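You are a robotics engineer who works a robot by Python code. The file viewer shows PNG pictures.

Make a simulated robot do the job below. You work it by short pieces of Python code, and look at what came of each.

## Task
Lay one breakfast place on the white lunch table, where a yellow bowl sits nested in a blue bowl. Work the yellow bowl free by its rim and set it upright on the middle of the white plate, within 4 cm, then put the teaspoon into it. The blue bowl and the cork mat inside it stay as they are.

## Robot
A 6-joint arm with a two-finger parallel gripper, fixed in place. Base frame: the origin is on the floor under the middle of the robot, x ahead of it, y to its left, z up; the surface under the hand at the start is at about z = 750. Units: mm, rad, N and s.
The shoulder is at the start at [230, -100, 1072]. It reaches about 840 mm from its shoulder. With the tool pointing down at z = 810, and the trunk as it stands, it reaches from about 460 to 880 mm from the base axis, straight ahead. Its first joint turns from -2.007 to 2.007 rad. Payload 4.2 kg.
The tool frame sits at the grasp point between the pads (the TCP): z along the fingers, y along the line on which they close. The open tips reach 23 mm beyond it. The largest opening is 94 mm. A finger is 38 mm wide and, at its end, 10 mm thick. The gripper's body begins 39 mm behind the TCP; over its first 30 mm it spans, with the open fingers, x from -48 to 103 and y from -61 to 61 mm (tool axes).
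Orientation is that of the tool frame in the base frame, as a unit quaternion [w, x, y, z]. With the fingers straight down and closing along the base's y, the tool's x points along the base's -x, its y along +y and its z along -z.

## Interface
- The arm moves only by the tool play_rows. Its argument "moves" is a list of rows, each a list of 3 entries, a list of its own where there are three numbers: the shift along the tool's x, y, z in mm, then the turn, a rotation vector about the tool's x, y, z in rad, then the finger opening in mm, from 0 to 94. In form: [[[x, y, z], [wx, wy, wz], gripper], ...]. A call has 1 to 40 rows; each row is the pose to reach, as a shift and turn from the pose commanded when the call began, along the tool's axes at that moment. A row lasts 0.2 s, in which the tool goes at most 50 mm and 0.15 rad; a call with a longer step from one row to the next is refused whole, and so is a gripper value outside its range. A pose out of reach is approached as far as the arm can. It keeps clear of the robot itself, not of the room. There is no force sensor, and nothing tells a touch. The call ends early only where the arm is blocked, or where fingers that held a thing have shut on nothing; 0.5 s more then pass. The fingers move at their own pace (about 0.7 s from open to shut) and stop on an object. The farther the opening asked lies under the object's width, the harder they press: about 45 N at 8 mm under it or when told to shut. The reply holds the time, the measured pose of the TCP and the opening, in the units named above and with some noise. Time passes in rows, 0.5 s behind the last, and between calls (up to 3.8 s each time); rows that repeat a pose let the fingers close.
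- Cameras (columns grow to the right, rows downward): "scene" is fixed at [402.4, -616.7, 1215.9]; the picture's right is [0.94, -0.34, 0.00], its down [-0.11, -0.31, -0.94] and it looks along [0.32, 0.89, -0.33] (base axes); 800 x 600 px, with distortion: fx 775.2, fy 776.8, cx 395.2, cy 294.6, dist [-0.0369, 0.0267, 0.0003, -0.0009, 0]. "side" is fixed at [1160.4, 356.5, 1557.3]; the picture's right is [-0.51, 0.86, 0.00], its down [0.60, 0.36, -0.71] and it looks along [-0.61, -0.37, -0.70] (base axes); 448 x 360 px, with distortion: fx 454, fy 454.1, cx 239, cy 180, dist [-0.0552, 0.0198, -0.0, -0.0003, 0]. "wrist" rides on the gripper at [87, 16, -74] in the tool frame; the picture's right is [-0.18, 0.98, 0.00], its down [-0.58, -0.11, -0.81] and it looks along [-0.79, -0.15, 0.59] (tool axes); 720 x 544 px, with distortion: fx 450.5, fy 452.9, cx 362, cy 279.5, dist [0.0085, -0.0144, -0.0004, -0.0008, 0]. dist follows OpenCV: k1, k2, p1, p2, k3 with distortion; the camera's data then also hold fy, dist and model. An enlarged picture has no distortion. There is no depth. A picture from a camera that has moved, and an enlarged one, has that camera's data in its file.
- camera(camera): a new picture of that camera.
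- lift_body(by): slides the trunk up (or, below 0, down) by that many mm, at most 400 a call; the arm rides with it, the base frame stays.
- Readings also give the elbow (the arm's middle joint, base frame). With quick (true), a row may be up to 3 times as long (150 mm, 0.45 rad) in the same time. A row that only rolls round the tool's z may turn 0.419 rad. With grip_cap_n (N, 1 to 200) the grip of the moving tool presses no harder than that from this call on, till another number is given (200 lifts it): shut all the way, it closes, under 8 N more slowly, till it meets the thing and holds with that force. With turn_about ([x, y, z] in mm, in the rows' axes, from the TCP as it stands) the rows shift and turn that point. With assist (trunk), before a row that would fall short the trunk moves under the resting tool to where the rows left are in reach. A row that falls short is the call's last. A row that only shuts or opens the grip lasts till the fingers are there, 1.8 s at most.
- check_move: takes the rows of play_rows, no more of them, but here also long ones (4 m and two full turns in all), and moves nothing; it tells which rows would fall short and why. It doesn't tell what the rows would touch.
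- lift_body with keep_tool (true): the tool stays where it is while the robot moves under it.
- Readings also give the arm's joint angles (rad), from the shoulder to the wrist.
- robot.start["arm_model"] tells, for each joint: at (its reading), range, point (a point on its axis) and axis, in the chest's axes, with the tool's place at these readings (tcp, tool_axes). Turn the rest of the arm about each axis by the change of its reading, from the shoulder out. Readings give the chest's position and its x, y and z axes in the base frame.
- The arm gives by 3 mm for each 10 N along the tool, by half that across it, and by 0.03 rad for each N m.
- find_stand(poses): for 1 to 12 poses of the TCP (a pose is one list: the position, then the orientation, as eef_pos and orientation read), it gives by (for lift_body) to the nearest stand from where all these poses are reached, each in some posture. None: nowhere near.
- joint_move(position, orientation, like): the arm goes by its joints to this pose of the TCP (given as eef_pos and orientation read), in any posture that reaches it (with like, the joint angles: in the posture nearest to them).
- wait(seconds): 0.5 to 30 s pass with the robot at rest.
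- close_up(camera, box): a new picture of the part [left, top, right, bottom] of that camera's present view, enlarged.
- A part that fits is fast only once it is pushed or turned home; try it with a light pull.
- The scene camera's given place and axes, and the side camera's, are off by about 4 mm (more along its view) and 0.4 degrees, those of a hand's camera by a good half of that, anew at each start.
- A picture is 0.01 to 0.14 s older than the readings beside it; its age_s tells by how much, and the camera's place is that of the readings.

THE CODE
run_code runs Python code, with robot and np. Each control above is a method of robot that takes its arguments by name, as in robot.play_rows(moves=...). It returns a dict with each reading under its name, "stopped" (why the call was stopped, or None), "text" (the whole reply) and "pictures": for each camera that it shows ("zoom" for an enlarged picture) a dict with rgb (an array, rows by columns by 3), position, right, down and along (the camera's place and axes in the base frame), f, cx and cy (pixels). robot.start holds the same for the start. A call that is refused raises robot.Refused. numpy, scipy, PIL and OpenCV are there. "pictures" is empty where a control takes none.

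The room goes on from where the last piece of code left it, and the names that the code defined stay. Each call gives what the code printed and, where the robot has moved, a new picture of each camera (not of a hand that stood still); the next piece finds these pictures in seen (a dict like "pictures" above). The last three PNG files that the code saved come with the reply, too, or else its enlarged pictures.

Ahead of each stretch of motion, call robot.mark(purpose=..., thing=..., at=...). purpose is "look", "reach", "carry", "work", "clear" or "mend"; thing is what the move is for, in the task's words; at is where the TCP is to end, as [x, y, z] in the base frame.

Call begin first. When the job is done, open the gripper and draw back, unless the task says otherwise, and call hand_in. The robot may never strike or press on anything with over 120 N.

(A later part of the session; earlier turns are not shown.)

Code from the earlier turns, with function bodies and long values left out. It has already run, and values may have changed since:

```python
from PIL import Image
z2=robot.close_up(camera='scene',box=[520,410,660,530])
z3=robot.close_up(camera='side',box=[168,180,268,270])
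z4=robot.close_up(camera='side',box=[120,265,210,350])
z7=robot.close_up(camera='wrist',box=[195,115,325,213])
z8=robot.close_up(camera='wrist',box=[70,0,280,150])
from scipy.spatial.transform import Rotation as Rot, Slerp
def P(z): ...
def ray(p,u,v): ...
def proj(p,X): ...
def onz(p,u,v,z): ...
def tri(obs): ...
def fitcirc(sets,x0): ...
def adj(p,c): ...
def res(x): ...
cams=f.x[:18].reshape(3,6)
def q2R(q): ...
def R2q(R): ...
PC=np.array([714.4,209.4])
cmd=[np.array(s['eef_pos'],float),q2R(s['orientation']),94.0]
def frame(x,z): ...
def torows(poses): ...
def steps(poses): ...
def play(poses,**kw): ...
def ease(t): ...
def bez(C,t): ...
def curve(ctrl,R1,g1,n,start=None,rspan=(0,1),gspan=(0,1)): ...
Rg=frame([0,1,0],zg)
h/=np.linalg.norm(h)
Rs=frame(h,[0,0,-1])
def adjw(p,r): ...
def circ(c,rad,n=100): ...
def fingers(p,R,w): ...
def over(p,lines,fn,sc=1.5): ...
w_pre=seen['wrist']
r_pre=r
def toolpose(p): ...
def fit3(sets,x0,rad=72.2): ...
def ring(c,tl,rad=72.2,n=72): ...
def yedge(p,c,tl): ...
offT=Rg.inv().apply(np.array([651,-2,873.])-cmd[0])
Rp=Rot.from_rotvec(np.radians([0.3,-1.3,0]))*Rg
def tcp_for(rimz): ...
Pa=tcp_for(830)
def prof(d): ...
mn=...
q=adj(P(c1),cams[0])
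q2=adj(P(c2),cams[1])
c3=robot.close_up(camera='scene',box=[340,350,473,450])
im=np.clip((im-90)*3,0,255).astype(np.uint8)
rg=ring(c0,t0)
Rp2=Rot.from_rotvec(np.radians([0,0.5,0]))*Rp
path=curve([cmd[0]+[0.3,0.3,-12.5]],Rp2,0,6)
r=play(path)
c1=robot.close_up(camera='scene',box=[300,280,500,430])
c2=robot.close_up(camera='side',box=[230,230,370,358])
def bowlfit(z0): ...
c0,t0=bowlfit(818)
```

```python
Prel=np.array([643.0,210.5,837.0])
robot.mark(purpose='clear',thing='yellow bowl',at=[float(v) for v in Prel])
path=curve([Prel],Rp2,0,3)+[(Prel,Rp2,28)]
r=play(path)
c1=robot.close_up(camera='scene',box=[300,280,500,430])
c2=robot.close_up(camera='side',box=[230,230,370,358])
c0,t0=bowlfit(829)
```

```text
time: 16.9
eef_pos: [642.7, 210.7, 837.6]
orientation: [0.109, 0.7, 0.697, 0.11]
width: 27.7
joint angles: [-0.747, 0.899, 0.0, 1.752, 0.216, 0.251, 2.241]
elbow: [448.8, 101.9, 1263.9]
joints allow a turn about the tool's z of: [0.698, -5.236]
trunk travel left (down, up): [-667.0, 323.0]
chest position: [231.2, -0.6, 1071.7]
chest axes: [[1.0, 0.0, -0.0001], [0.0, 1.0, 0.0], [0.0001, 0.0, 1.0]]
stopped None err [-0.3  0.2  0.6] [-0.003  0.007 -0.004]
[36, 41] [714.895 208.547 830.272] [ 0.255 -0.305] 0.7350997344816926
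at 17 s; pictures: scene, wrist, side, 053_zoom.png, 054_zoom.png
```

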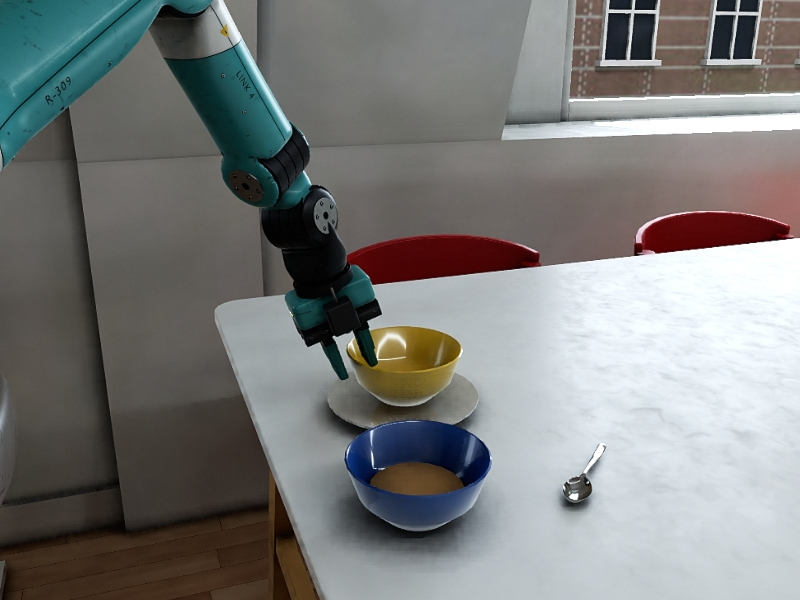

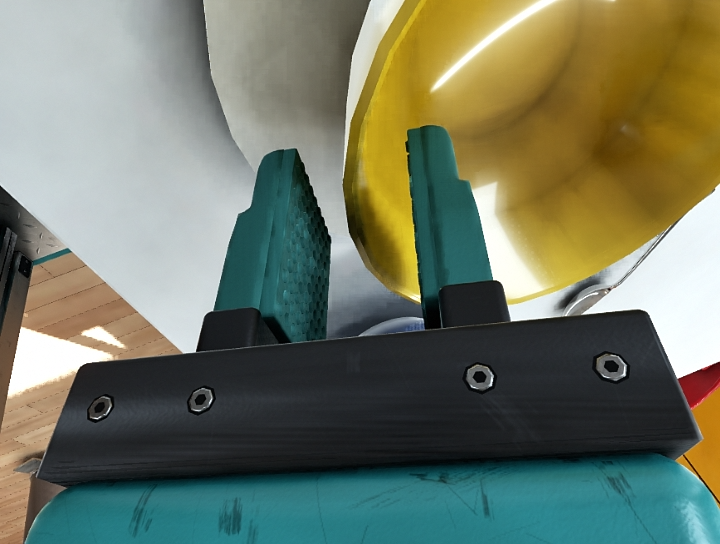

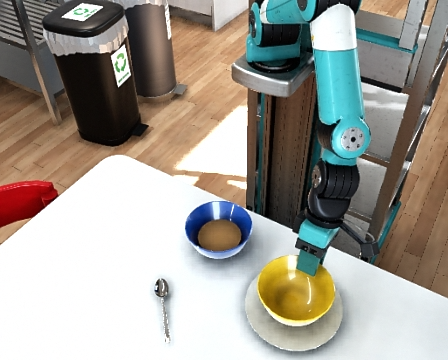

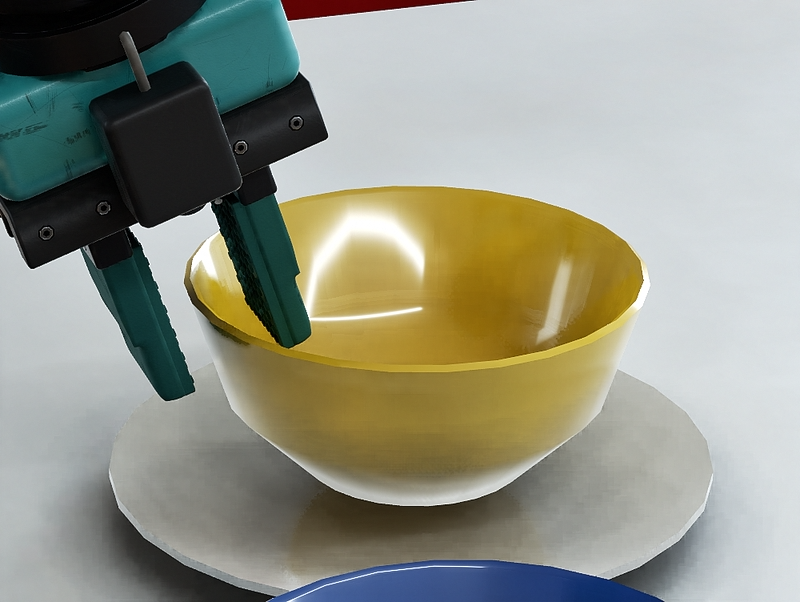

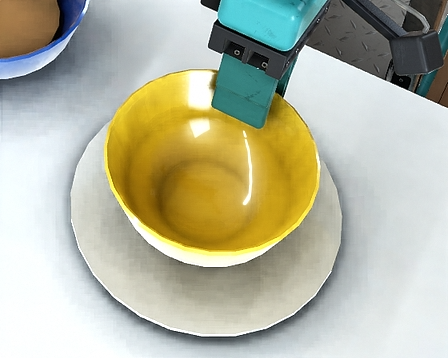

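```python
BC=c0.copy()
tip=np.array([799.1,-53.3,0]);nrm=np.array([-h[1],h[0],0])
q7=adj(P(z7),cams[2])
for u,v in [(96,165),(287,264),(300,272),(325,283),(350,293),(400,311),(450,329),(500,346),(550,364),(600,388),(633,406)]:
    o,d=ray(q7,u,v);X=o+d*((tip-o)@nrm)/(d@nrm);print((u,v),round((X-tip)@h,1),round(X[2],1))
q4=adj(P(z4),cams[1])
for (u1,u2,v,z) in [(181,241,98,761),(209,220,145,763),(213,226,190,761),(218,236,240,758),(222,244,300,755)]:
    A=onz(q4,u1,v,z);B=onz(q4,u2,v,z);print('s',round(((A+B)/2-tip)@h,1),'w',round(np.linalg.norm(A-B),1),'off',round(((A+B)/2-tip)@nrm,1))
Ps=tip+h*71+[0,0,775.5];Pspre=Ps+[0,0,45]
zt=cmd[1].apply([0,0,1])
path=curve([cmd[0]-zt*110,cmd[0]-zt*110+[40,-40,0],Pspre+[0,0,120],Pspre],Rs,28,20,rspan=(.15,.95))
print(Ps,steps(path))
for p,R,g in path:
    F=np.vstack(fingers(p,R,g));rr=np.hypot(*(F[:,:2]-BC[:2]).T)
    print(p.round(0),'rim clearance',np.hypot(rr-71,F[:,2]-BC[2]).min().round(1))
print(robot.check_move(moves=torows(path+[(Ps,Rs,28)]))['text'])
```

```text
(96, 165) 0.1 761.8
(287, 264) 46.5 762.7
(300, 272) 49.8 763.1
(325, 283) 56.1 762.6
(350, 293) 62.4 761.8
(400, 311) 75.1 759.4
(450, 329) 88.1 757.0
(500, 346) 101.4 754.1
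(550, 364) 115.1 751.6
(600, 388) 129.4 751.0
(633, 406) 139.0 751.4
s 24.0 w 29.2 off 0.8
s 51.4 w 5.2 off 0.0
s 74.3 w 6.1 off -0.1
s 98.7 w 8.3 off 0.5
s 126.9 w 9.9 off -0.0
[850.691  -4.521 775.5  ] (np.float64(31.1), 0.081, 20)
[642. 210. 840.] rim clearance 16.5
[640. 210. 848.] rim clearance 12.3
[636. 209. 861.] rim clearance 16.5
[633. 206. 879.] rim clearance 28.8
[635. 198. 899.] rim clearance 44.8
[647. 183. 914.] rim clearance 56.9
[664. 164. 923.] rim clearance 64.7
[685. 144. 927.] rim clearance 69.6
[707. 123. 927.] rim clearance 69.9
[730. 102. 924.] rim clearance 68.5
[753.  81. 919.] rim clearance 71.6
[775.  62. 912.] rim clearance 81.6
[795.  44. 903.] rim clearance 96.5
[814.  27. 891.] rim clearance 113.1
[829.  14. 877.] rim clearance 128.8
[841.   4. 861.] rim clearance 141.6
[847.  -1. 845.] rim clearance 150.4
[850.  -4. 832.] rim clearance 155.4
[851.  -4. 824.] rim clearance 157.7
[851.  -5. 820.] rim clearance 158.4
every row is in reach
at 17 s; pictures: scene, wrist, side
```

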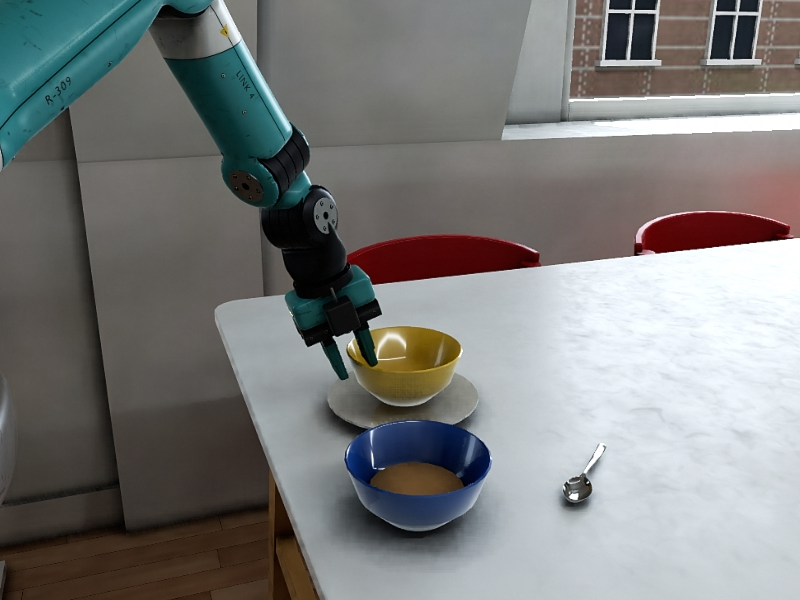

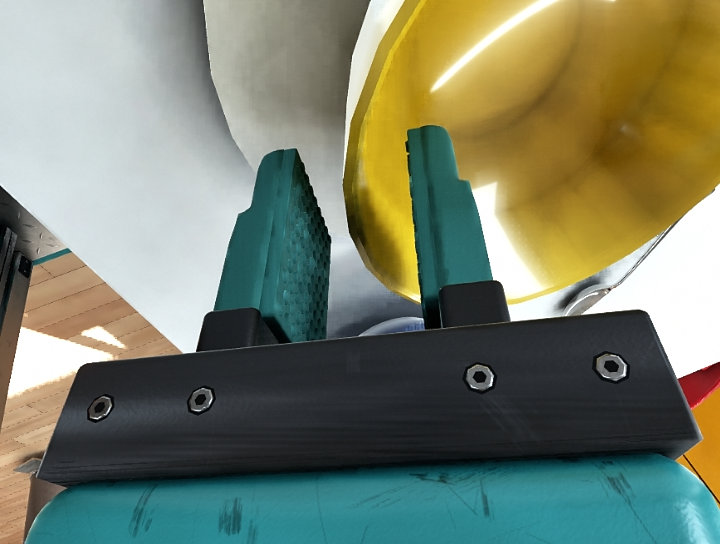

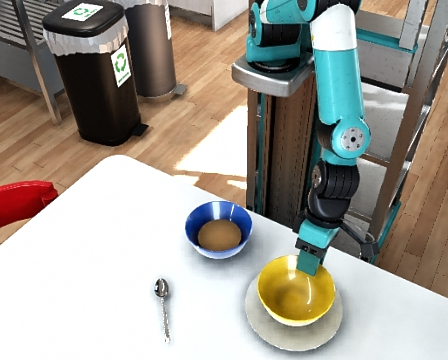

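```python
Ps=tip+h*70+[0,0,774.5];Pspre=Ps+[0,0,35]
path=curve([cmd[0]-zt*100,cmd[0]-zt*90+[40,-40,0],Pspre+[0,0,110],Pspre],Rs,28,19,rspan=(.15,.95))
print(steps(path))
robot.mark(purpose='reach',thing='teaspoon',at=[float(v) for v in Ps])
r=play(path)
c1=robot.close_up(camera='scene',box=[520,390,680,520])
c2=robot.close_up(camera='side',box=[115,260,215,350])
w1=robot.close_up(camera='wrist',box=[200,0,520,260])
```

```text
(np.float64(31.5), 0.086, 19)
time: 21.0
eef_pos: [849.5, -4.4, 808.8]
orientation: [0.002, 0.929, 0.371, -0.001]
width: 27.7
joint angles: [-0.157, 1.314, 0.0, 0.833, 0.01, 0.997, 2.529]
elbow: [574.6, -44.6, 1129.5]
joints allow a turn about the tool's z of: [0.349, -5.411]
trunk travel left (down, up): [-667.0, 323.0]
chest position: [231.2, -0.6, 1071.8]
chest axes: [[1.0, 0.0, -0.0001], [0.0, 1.0, 0.0], [0.0001, 0.0, 1.0]]
stopped None err [-0.464  0.808 -0.7  ] [-0.004  0.     0.003]
at 21 s; pictures: scene, wrist, side, 059_zoom.png, 060_zoom.png, 061_zoom.png
```

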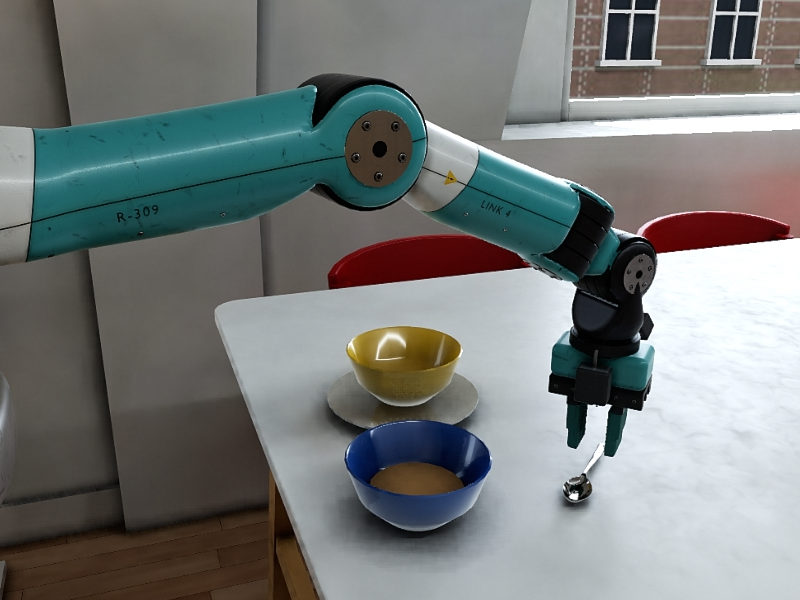

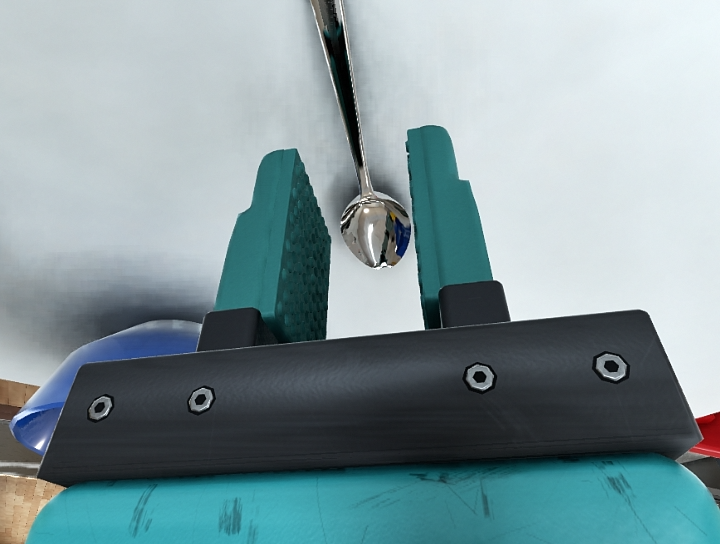

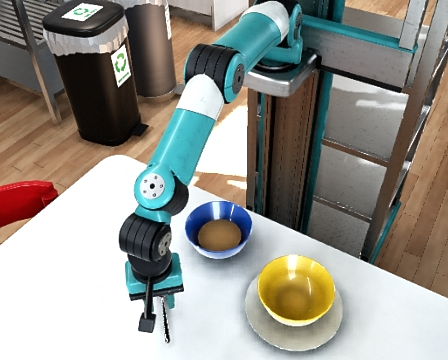

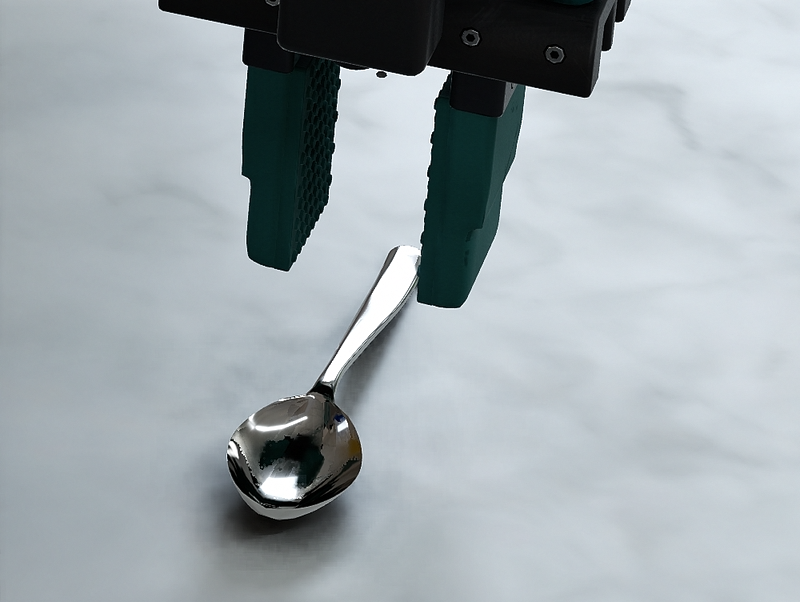

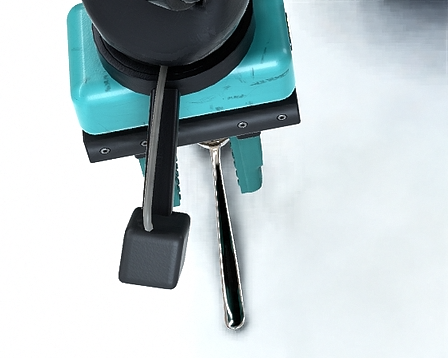

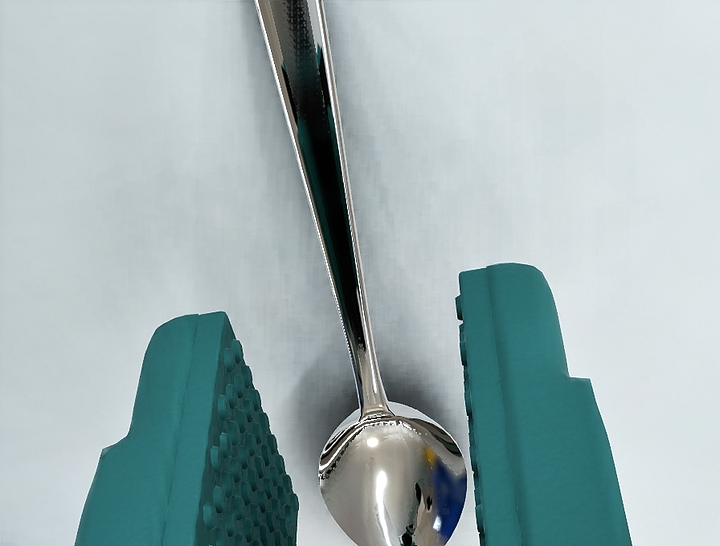

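```python
S=np.array([0,46.5,49.8,56.1,62.4,75.1,88.1,101.4,115.1,129.4,139]);Z=np.array([761,762.7,763.1,762.6,761.8,759.4,757,754.1,751.6,751,751.4])
spine=tip+np.outer(S,h)+np.outer(Z,[0,0,1])
lines=[(spine,(255,0,0)),(np.array([spine[1]-nrm*8,spine[1]+nrm*8]),(255,0,0))]+[(L,(255,0,255)) for L in fingers(cmd[0],cmd[1],r['width'])]+[(L,(0,255,255)) for L in fingers(Ps,Rs,r['width'])]
over(adjw(seen['wrist'],r),lines,'o1.png');over(adj(P(c1),cams[0]),lines,'o2.png',1);over(adj(P(c2),cams[1]),lines,'o3.png',2)
print(tri([(adjw(P(w1),r),376,412),(adj(P(z2),cams[0]),366,325),(adj(P(z4),cams[1]),214,135),(q7,287,264)]))
print(toolpose(seen['wrist'])[0],cmd[0])
```

```text
(array([831.494, -21.531, 764.139]), [2.2, 1.2, 1.2, 0.9])
[850.18   -7.465 812.27 ] [849.964  -5.208 809.5  ]
at 21 s; pictures: o1.png, o2.png, o3.png
```

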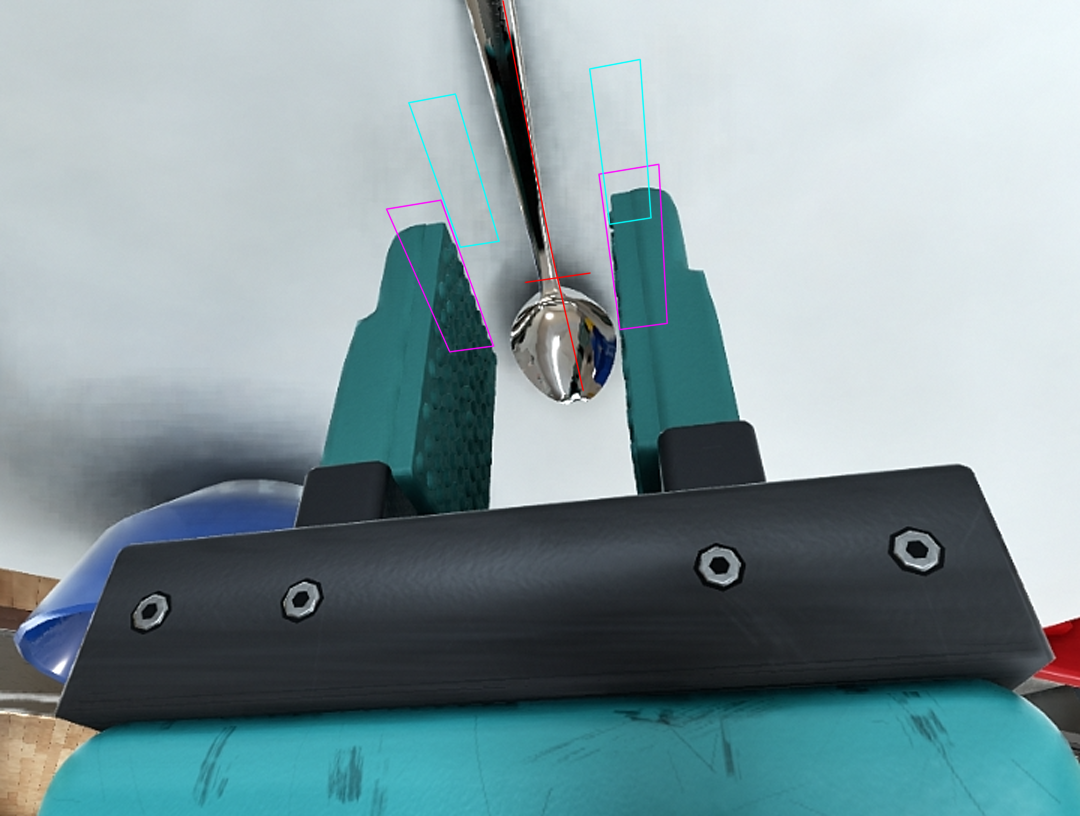

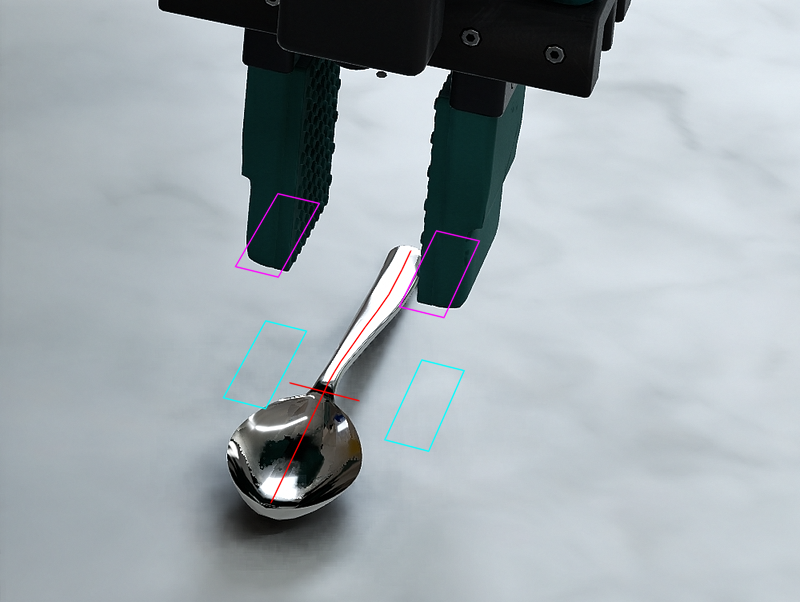

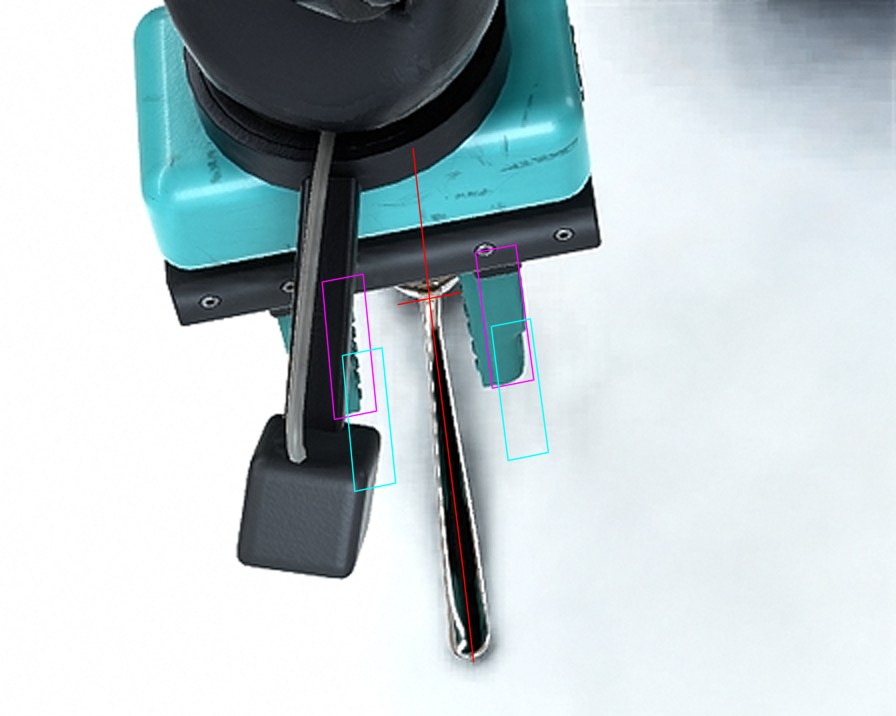

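```python
Ps2=Ps+nrm*2.7+[0,0,-0.8]
robot.mark(purpose='reach',thing='teaspoon',at=[float(v) for v in Ps2])
path=curve([Ps2],Rs,22,5)+[(Ps2,Rs,0)]
r=play(path,grip_cap_n=35)
c1=robot.close_up(camera='scene',box=[520,390,680,520])
w1=robot.close_up(camera='wrist',box=[200,60,520,340])
```

```text
time: 23.0
eef_pos: [847.2, -3.0, 773.6]
orientation: [-0.001, 0.928, 0.372, 0.003]
width: 5.5
joint angles: [-0.155, 1.386, 0.0, 0.803, -0.003, 0.949, 2.538]
elbow: [574.5, -45.3, 1100.6]
joints allow a turn about the tool's z of: [0.349, -5.411]
trunk travel left (down, up): [-667.0, 323.0]
chest position: [231.2, -0.6, 1071.8]
chest axes: [[1.0, 0.0, -0.0001], [0.0, 1.0, 0.0], [0.0001, 0.0, 1.0]]
stopped None err [-0.909  0.246 -0.1  ] [ 0.004 -0.005  0.005]
at 23 s; pictures: scene, wrist, side, 064_zoom.png, 065_zoom.png
```

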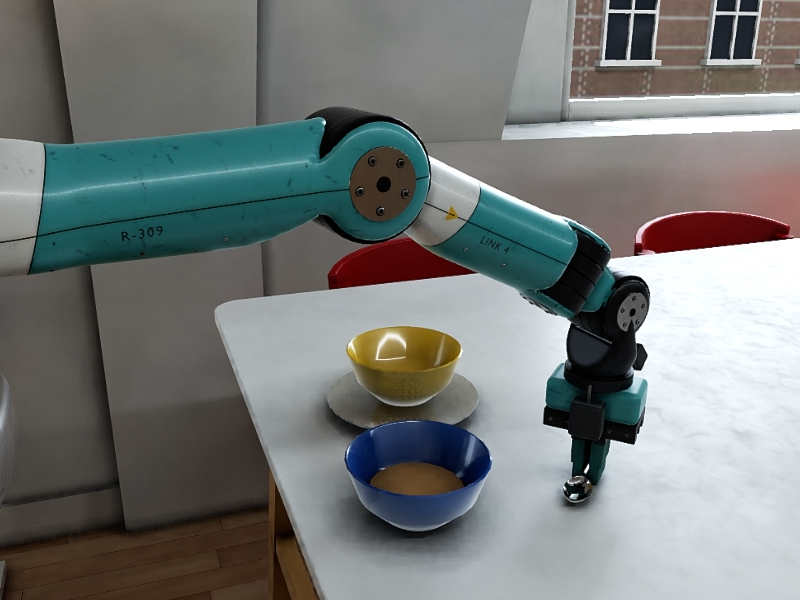

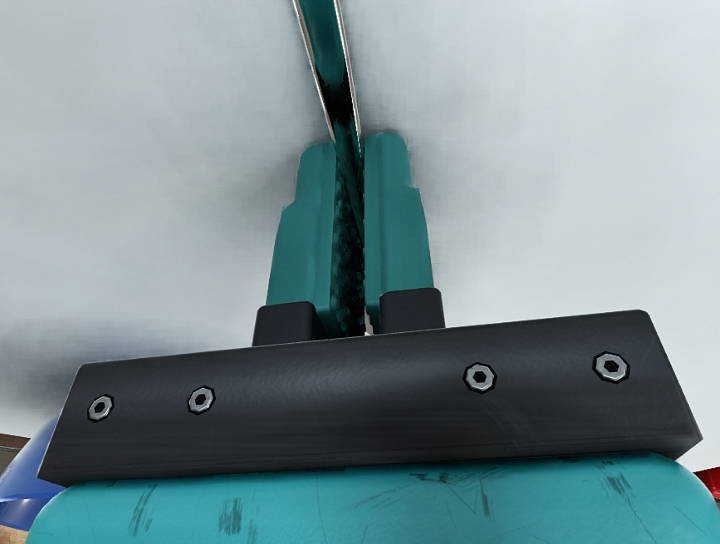

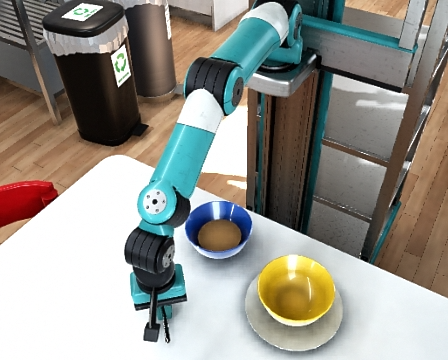

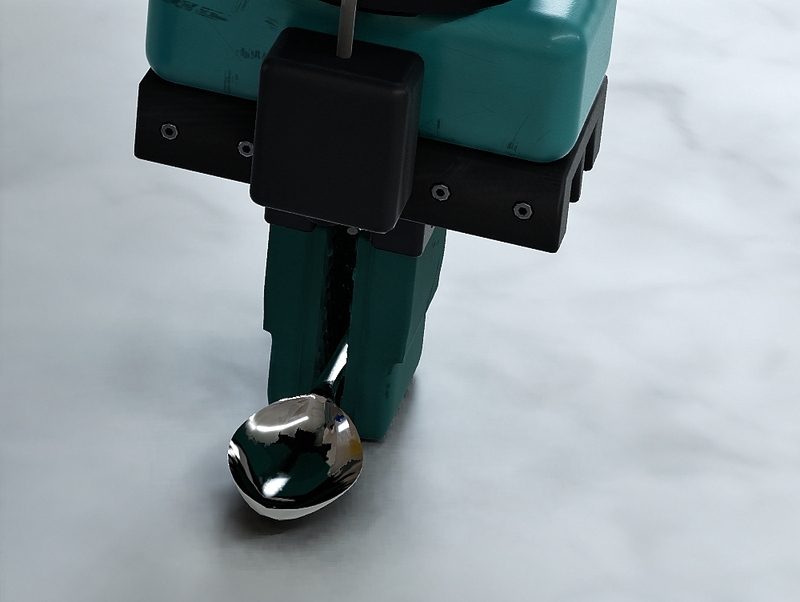

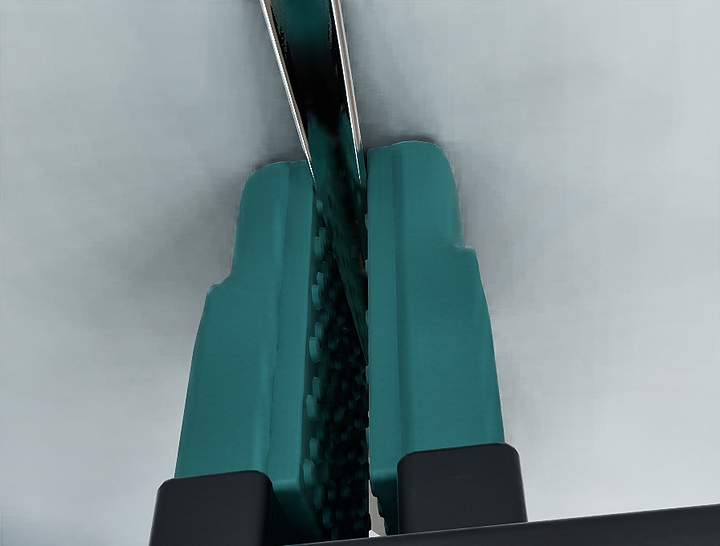

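```python
th=np.radians(35);Rf=frame(h,h*np.sin(th)+[0,0,-np.cos(th)])
Pf=np.r_[BC[:2],825.0]+h*15.5+nrm*1.5
robot.mark(purpose='carry',thing='teaspoon',at=[float(v) for v in Pf])
path=curve([cmd[0]+[0,0,30]],Rs,0,5)
r=play(path)
c1=robot.close_up(camera='scene',box=[520,390,680,520])
w1=robot.close_up(camera='wrist',box=[200,60,520,340])
```

```text
time: 24.5
eef_pos: [848.8, -2.6, 804.2]
orientation: [-0.002, 0.928, 0.372, 0.002]
width: 5.2
joint angles: [-0.155, 1.318, 0.0, 0.846, -0.005, 0.976, 2.539]
elbow: [574.0, -45.1, 1124.0]
joints allow a turn about the tool's z of: [0.349, -5.411]
trunk travel left (down, up): [-667.0, 323.0]
chest position: [231.2, -0.6, 1071.8]
chest axes: [[1.0, 0.0, -0.0001], [0.0, 1.0, 0.0], [0.0001, 0.0, 1.0]]
stopped None err [0.691 0.646 0.5  ] [ 0.005 -0.002  0.005]
at 24 s; pictures: scene, wrist, side, 068_zoom.png, 069_zoom.png
```

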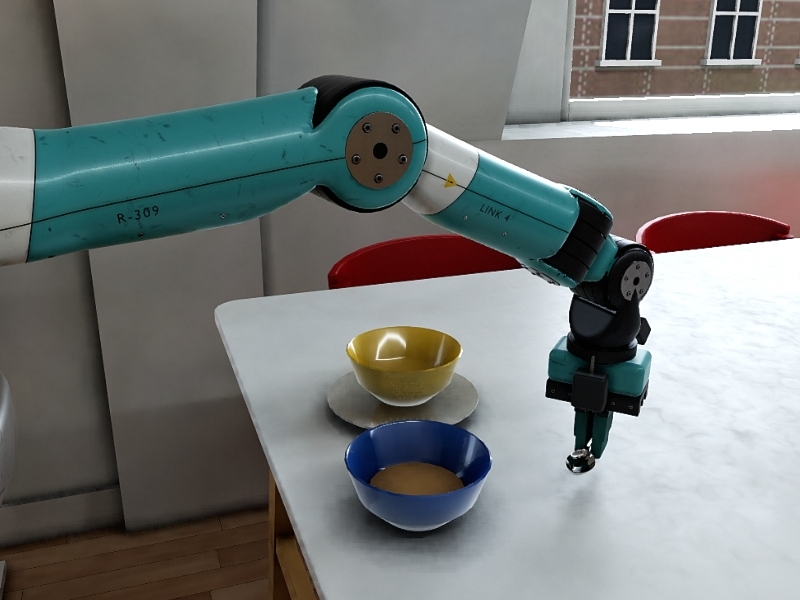

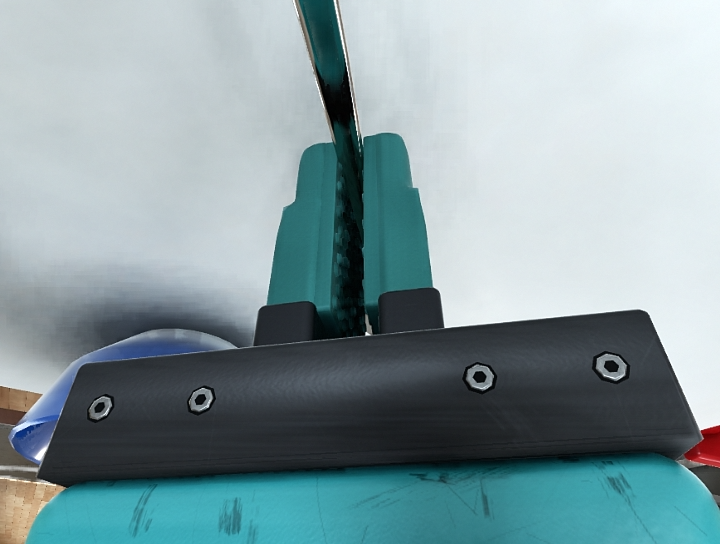

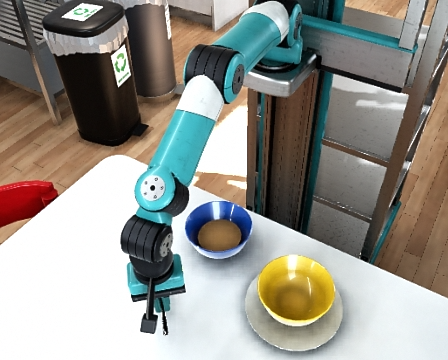

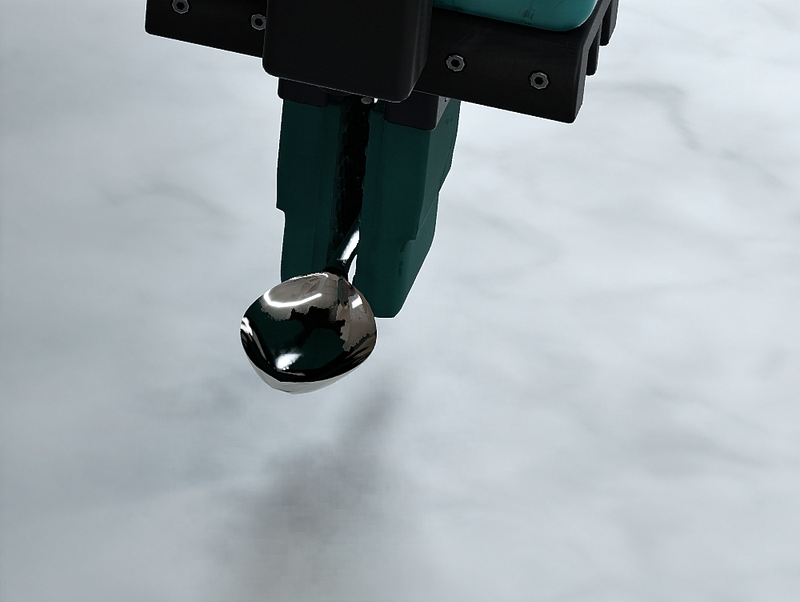

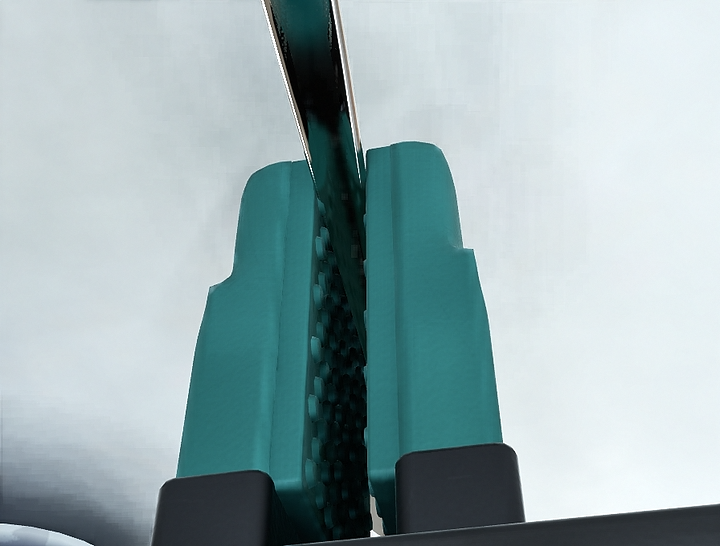

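```python
print(fitcirc([(adj(P(z3),cams[1]),[(172,215),(180,193),(203,177),(232,171),(262,177),(283,195),(288,215)]),(adj(P(z8),cams[2]),[(287,30),(295,90),(335,150),(400,195),(460,205),(510,180),(530,120),(515,60)]),(adjw(w_pre,r_pre),[(412,30),(425,65),(460,82),(500,70),(535,35)])],[652,-2,780,30]))
low=np.array([(0,760),(5,755),(12,751),(22,749),(32,751),(42,757),(47,760.5),(56,760.5),(75,757),(88,754.7),(95,753.3),(101,752),(108,750.7),(115,749.5),(122,749),(129,748.8),(139,749.5)])
spW=np.vstack([tip+np.outer(low[:,0],h)+np.outer(low[:,1],[0,0,1])]+[tip+h*a+nrm*sg*b+[0,0,759] for a,b in((8,10),(22,14.5),(35,11)) for sg in(-1,1)])
spT=Rs.inv().apply(spW-(Ps+[0,0,0]))
bodyT=np.array([[x,y,z] for x,y,z in[(19,20,23),(19,-20,23),(-19,20,23),(-19,-20,23),(-25,55,39),(-25,-55,39),(25,55,39),(25,-55,39),(-48,18,39),(-48,-18,39),(-48,18,60),(-48,-18,60)]],float);bodyT[4:,2]*=-1
wall=np.array([(0,772),(30,772),(57,795),(68,831),(72,831),(61,794),(33,767)],float)
wp=np.vstack([np.linspace(a,b,40) for a,b in zip(wall,wall[1:])])
def clear(p,R,ptsT):
    X=p+R.apply(ptsT);rz=np.c_[np.hypot(*(X[:,:2]-BC[:2]).T),X[:,2]]
    return np.linalg.norm(rz[:,None]-wp[None],axis=2).min(1)
print('final',clear(Pf,Rf,spT).round(1),clear(Pf,Rf,bodyT).round(1))
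Pfa=Pf+[0,0,18]
path=curve([cmd[0]+[-10,20,110],Pfa+[10,-20,170],Pfa+[0,0,90],Pfa],Rf,0,18,rspan=(.15,.9))
print(steps(path))
for p,R,g in path: print(p.round(0),clear(p,R,spT).min().round(1),clear(p,R,bodyT).min().round(1))
print(robot.check_move(moves=torows(path+[(Pf,Rf,0)]))['text'])
```

```text
(array([652.778,  -1.591, 782.547,  32.313]), array([-1.1, -0.7, -1.3, -1.1, -0.3,  0.2, -0.1, -0.1, -0.7, -1.7, -1.2, -0.1,  0.4,  0.2,  0.1, -0.4,  1.4,  2.7,  2.7,  1.3]))
final [ 1.6  0.4  0.5  4.6 12.  22.6 28.3 33.5 31.6 21.7 16.3 11.6  6.3  1.   3.   9.5 19.4  4.7  4.4 12.8 12.8 20.2 20.2] [15.1 13.9 22.5 20.8 14.  12.7 42.3 41.5 17.7 16.6 17.3 17. ]
(np.float64(32.2), 0.068, 18)
[848.  -3. 807.] 179.4 120.1
[846.  -0. 817.] 174.4 118.9
[844.   5. 831.] 166.1 117.0
[839.  14. 848.] 154.4 115.1
[832.  27. 867.] 140.4 114.7
[822.  44. 886.] 126.0 107.1
[811.  65. 905.] 112.2 95.2
[798.  88. 922.] 98.6 86.1
[784. 114. 935.] 86.8 81.4
[769. 141. 943.] 76.3 84.3
[753. 168. 944.] 68.8 84.9
[740. 193. 934.] 59.2 76.8
[731. 209. 914.] 43.7 64.8
[727. 216. 892.] 32.8 52.9
[726. 219. 872.] 28.9 37.9
[725. 220. 856.] 22.2 25.7
[725. 220. 846.] 14.8 20.3
[725. 220. 843.] 12.1 19.2
every row is in reach
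at 24 s; pictures: scene, wrist, side
```

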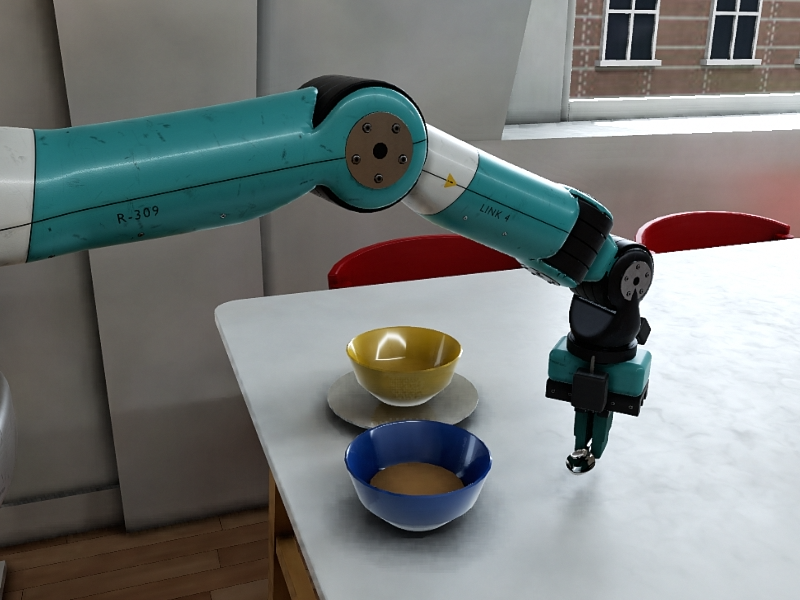

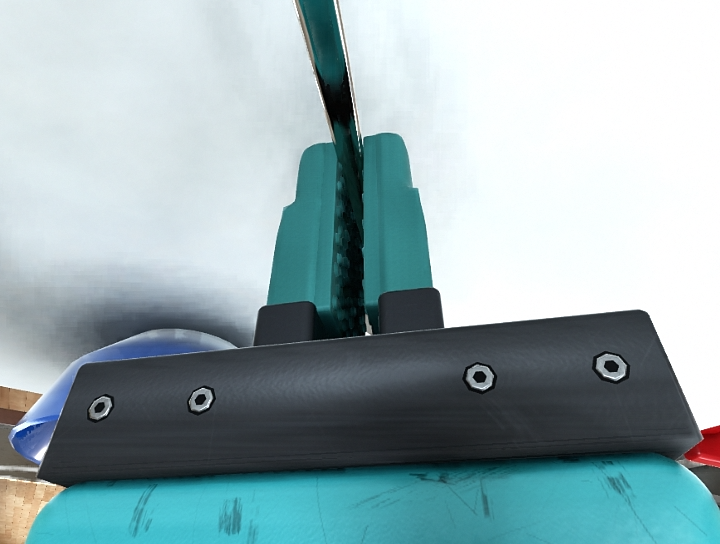

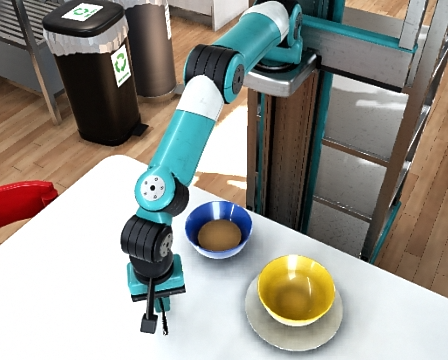

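```python
wall=np.array([(0,774.5),(31,775.5),(57,797),(68,831),(72,831),(61,794),(33,767)],float)
wp=np.vstack([np.linspace(a,b,40) for a,b in zip(wall,wall[1:])])
th=np.radians(33);Rf=frame(h,h*np.sin(th)+[0,0,-np.cos(th)])
Pf=np.r_[BC[:2],827.0]+h*16+nrm*1.5
Pfa=Pf+[0,0,14]
path=curve([cmd[0]+[-10,20,90],Pfa+[10,-20,140],Pfa+[0,0,80],Pfa],Rf,0,17,rspan=(.15,.9))
cl=[min(clear(p,R,spT).min(),clear(p,R,bodyT).min()).round(1) for p,R,g in path];print(np.array(cl),steps(path))
assert min(cl[:-4])>22
robot.mark(purpose='carry',thing='teaspoon',at=[float(v) for v in Pf])
r=play(path)
c1=robot.close_up(camera='scene',box=[310,270,500,420])
c2=robot.close_up(camera='side',box=[240,240,360,350])
```

```text
[119.9 117.9 114.2 109.8 106.5  95.1  79.8  67.1  62.4  53.7  48.   39.8  30.9  27.3  19.9  12.    9.3] (np.float64(31.7), 0.067, 17)
time: 28.3
eef_pos: [725.9, 221.3, 841.0]
orientation: [-0.104, 0.892, 0.353, 0.261]
width: 5.2
joint angles: [-0.52, 0.97, 0.0, 1.644, -0.127, -0.031, 2.939]
elbow: [498.0, 55.7, 1238.5]
joints allow a turn about the tool's z of: [0.0, -5.934]
trunk travel left (down, up): [-667.0, 323.0]
chest position: [231.2, -0.6, 1071.8]
chest axes: [[1.0, 0.0, -0.0001], [0.0, 1.0, 0.0], [0.0001, 0.0, 1.0]]
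stopped None err [0.409 0.671 0.   ] [-0.003  0.005 -0.003]
at 28 s; pictures: scene, wrist, side, 074_zoom.png, 075_zoom.png
```

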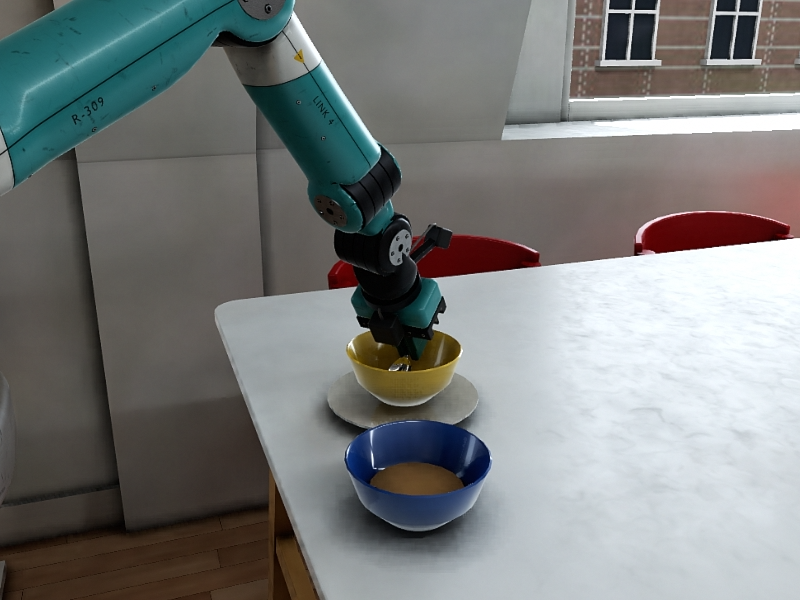

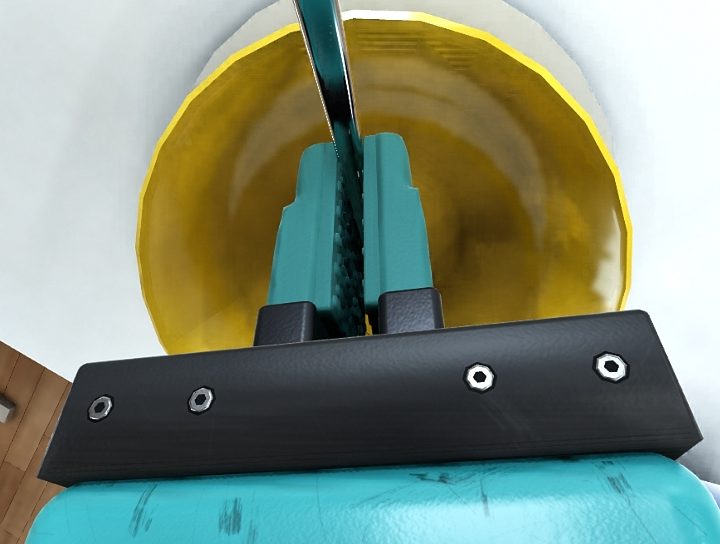

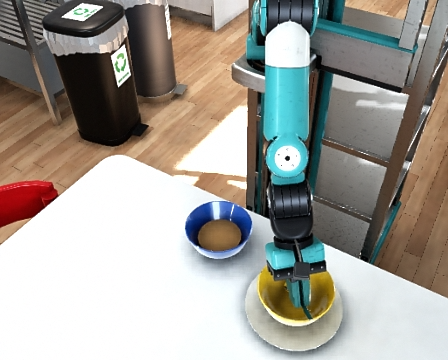

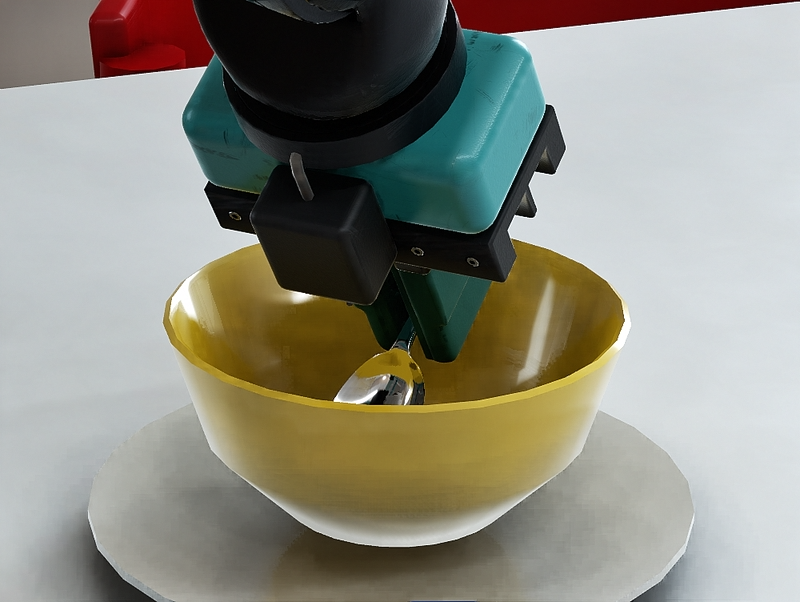

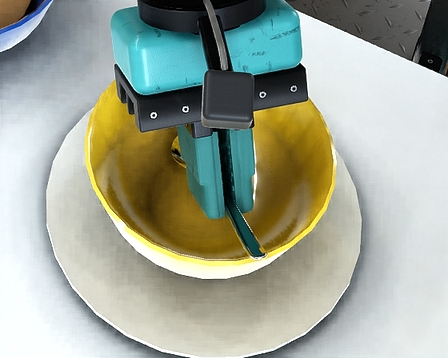

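```python
spineT=Rs.inv().apply(spine-Ps)
sp=cmd[0]+cmd[1].apply(spineT)
lines=[(sp,(255,0,0)),(np.array([sp[1]-nrm*8,sp[1]+nrm*8]),(255,0,0)),(circ(BC,72.2),(0,255,0))]+[(L,(255,0,255)) for L in fingers(cmd[0],cmd[1],r['width'])]
over(adjw(seen['wrist'],r),lines,'o1.png',1);over(adj(P(c1),cams[0]),lines,'o2.png',1);over(adj(P(c2),cams[1]),lines,'o3.png',2)
print(toolpose(seen['wrist'])[0],cmd[0],clear(Pf,Rf,spT).round(1))
```

```text
[726.46  218.252 841.408] [725.491 220.629 841.   ] [ 1.5  0.2  0.6  4.6 12.  22.5 28.1 32.7 31.3 21.5 16.  11.2  5.8  0.5  3.3 10.  20.   4.8  4.4 12.7 12.6 20.1 20. ]
at 28 s; pictures: o1.png, o2.png, o3.png
```

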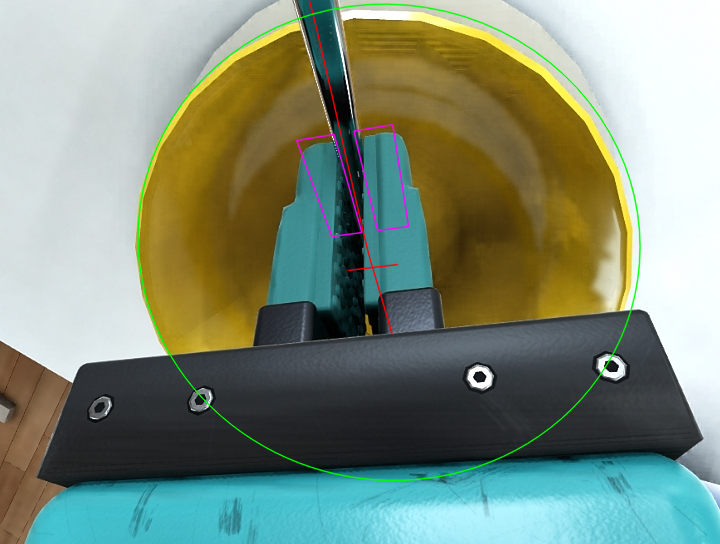

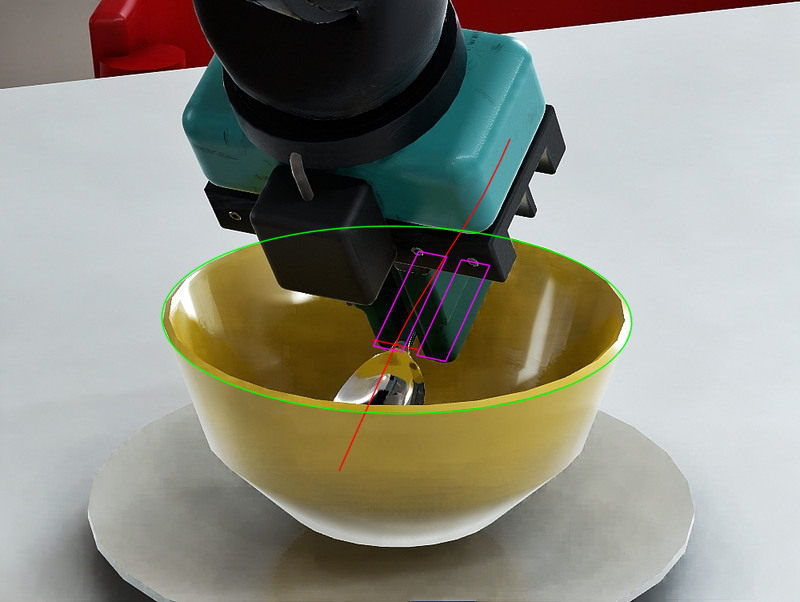

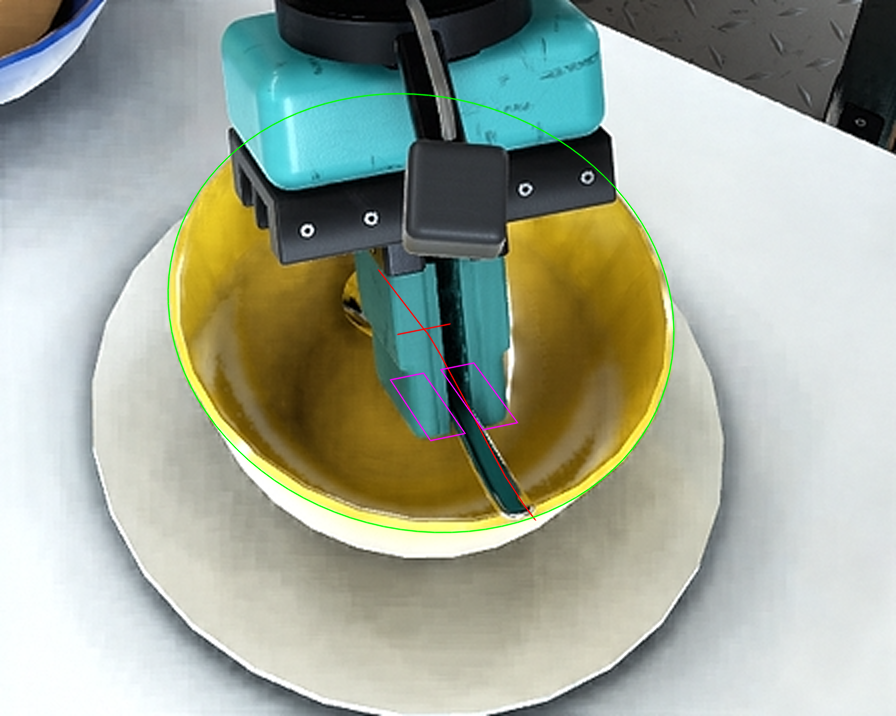

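```python
Pf2=Pf+[0,0,0.7]
path=curve([Pf2],Rf,0,4)+[(Pf2,Rf,22)]
r=play(path)
c1=robot.close_up(camera='scene',box=[310,270,500,420])
c2=robot.close_up(camera='side',box=[240,240,360,350])
```

```text
time: 29.7
eef_pos: [725.4, 220.1, 827.1]
orientation: [-0.105, 0.891, 0.353, 0.264]
width: 22.0
joint angles: [-0.518, 1.002, 0.0, 1.635, -0.131, -0.054, 2.934]
elbow: [503.9, 56.3, 1228.8]
joints allow a turn about the tool's z of: [0.0, -5.934]
trunk travel left (down, up): [-667.0, 323.0]
chest position: [231.2, -0.6, 1071.8]
chest axes: [[1.0, 0.0, 0.0], [0.0, 1.0, 0.0], [0.0, 0.0, 1.0]]
stopped None err [-0.091 -0.529 -0.6  ] [ 0.001  0.    -0.003]
at 30 s; pictures: scene, wrist, side, 078_zoom.png, 079_zoom.png
```

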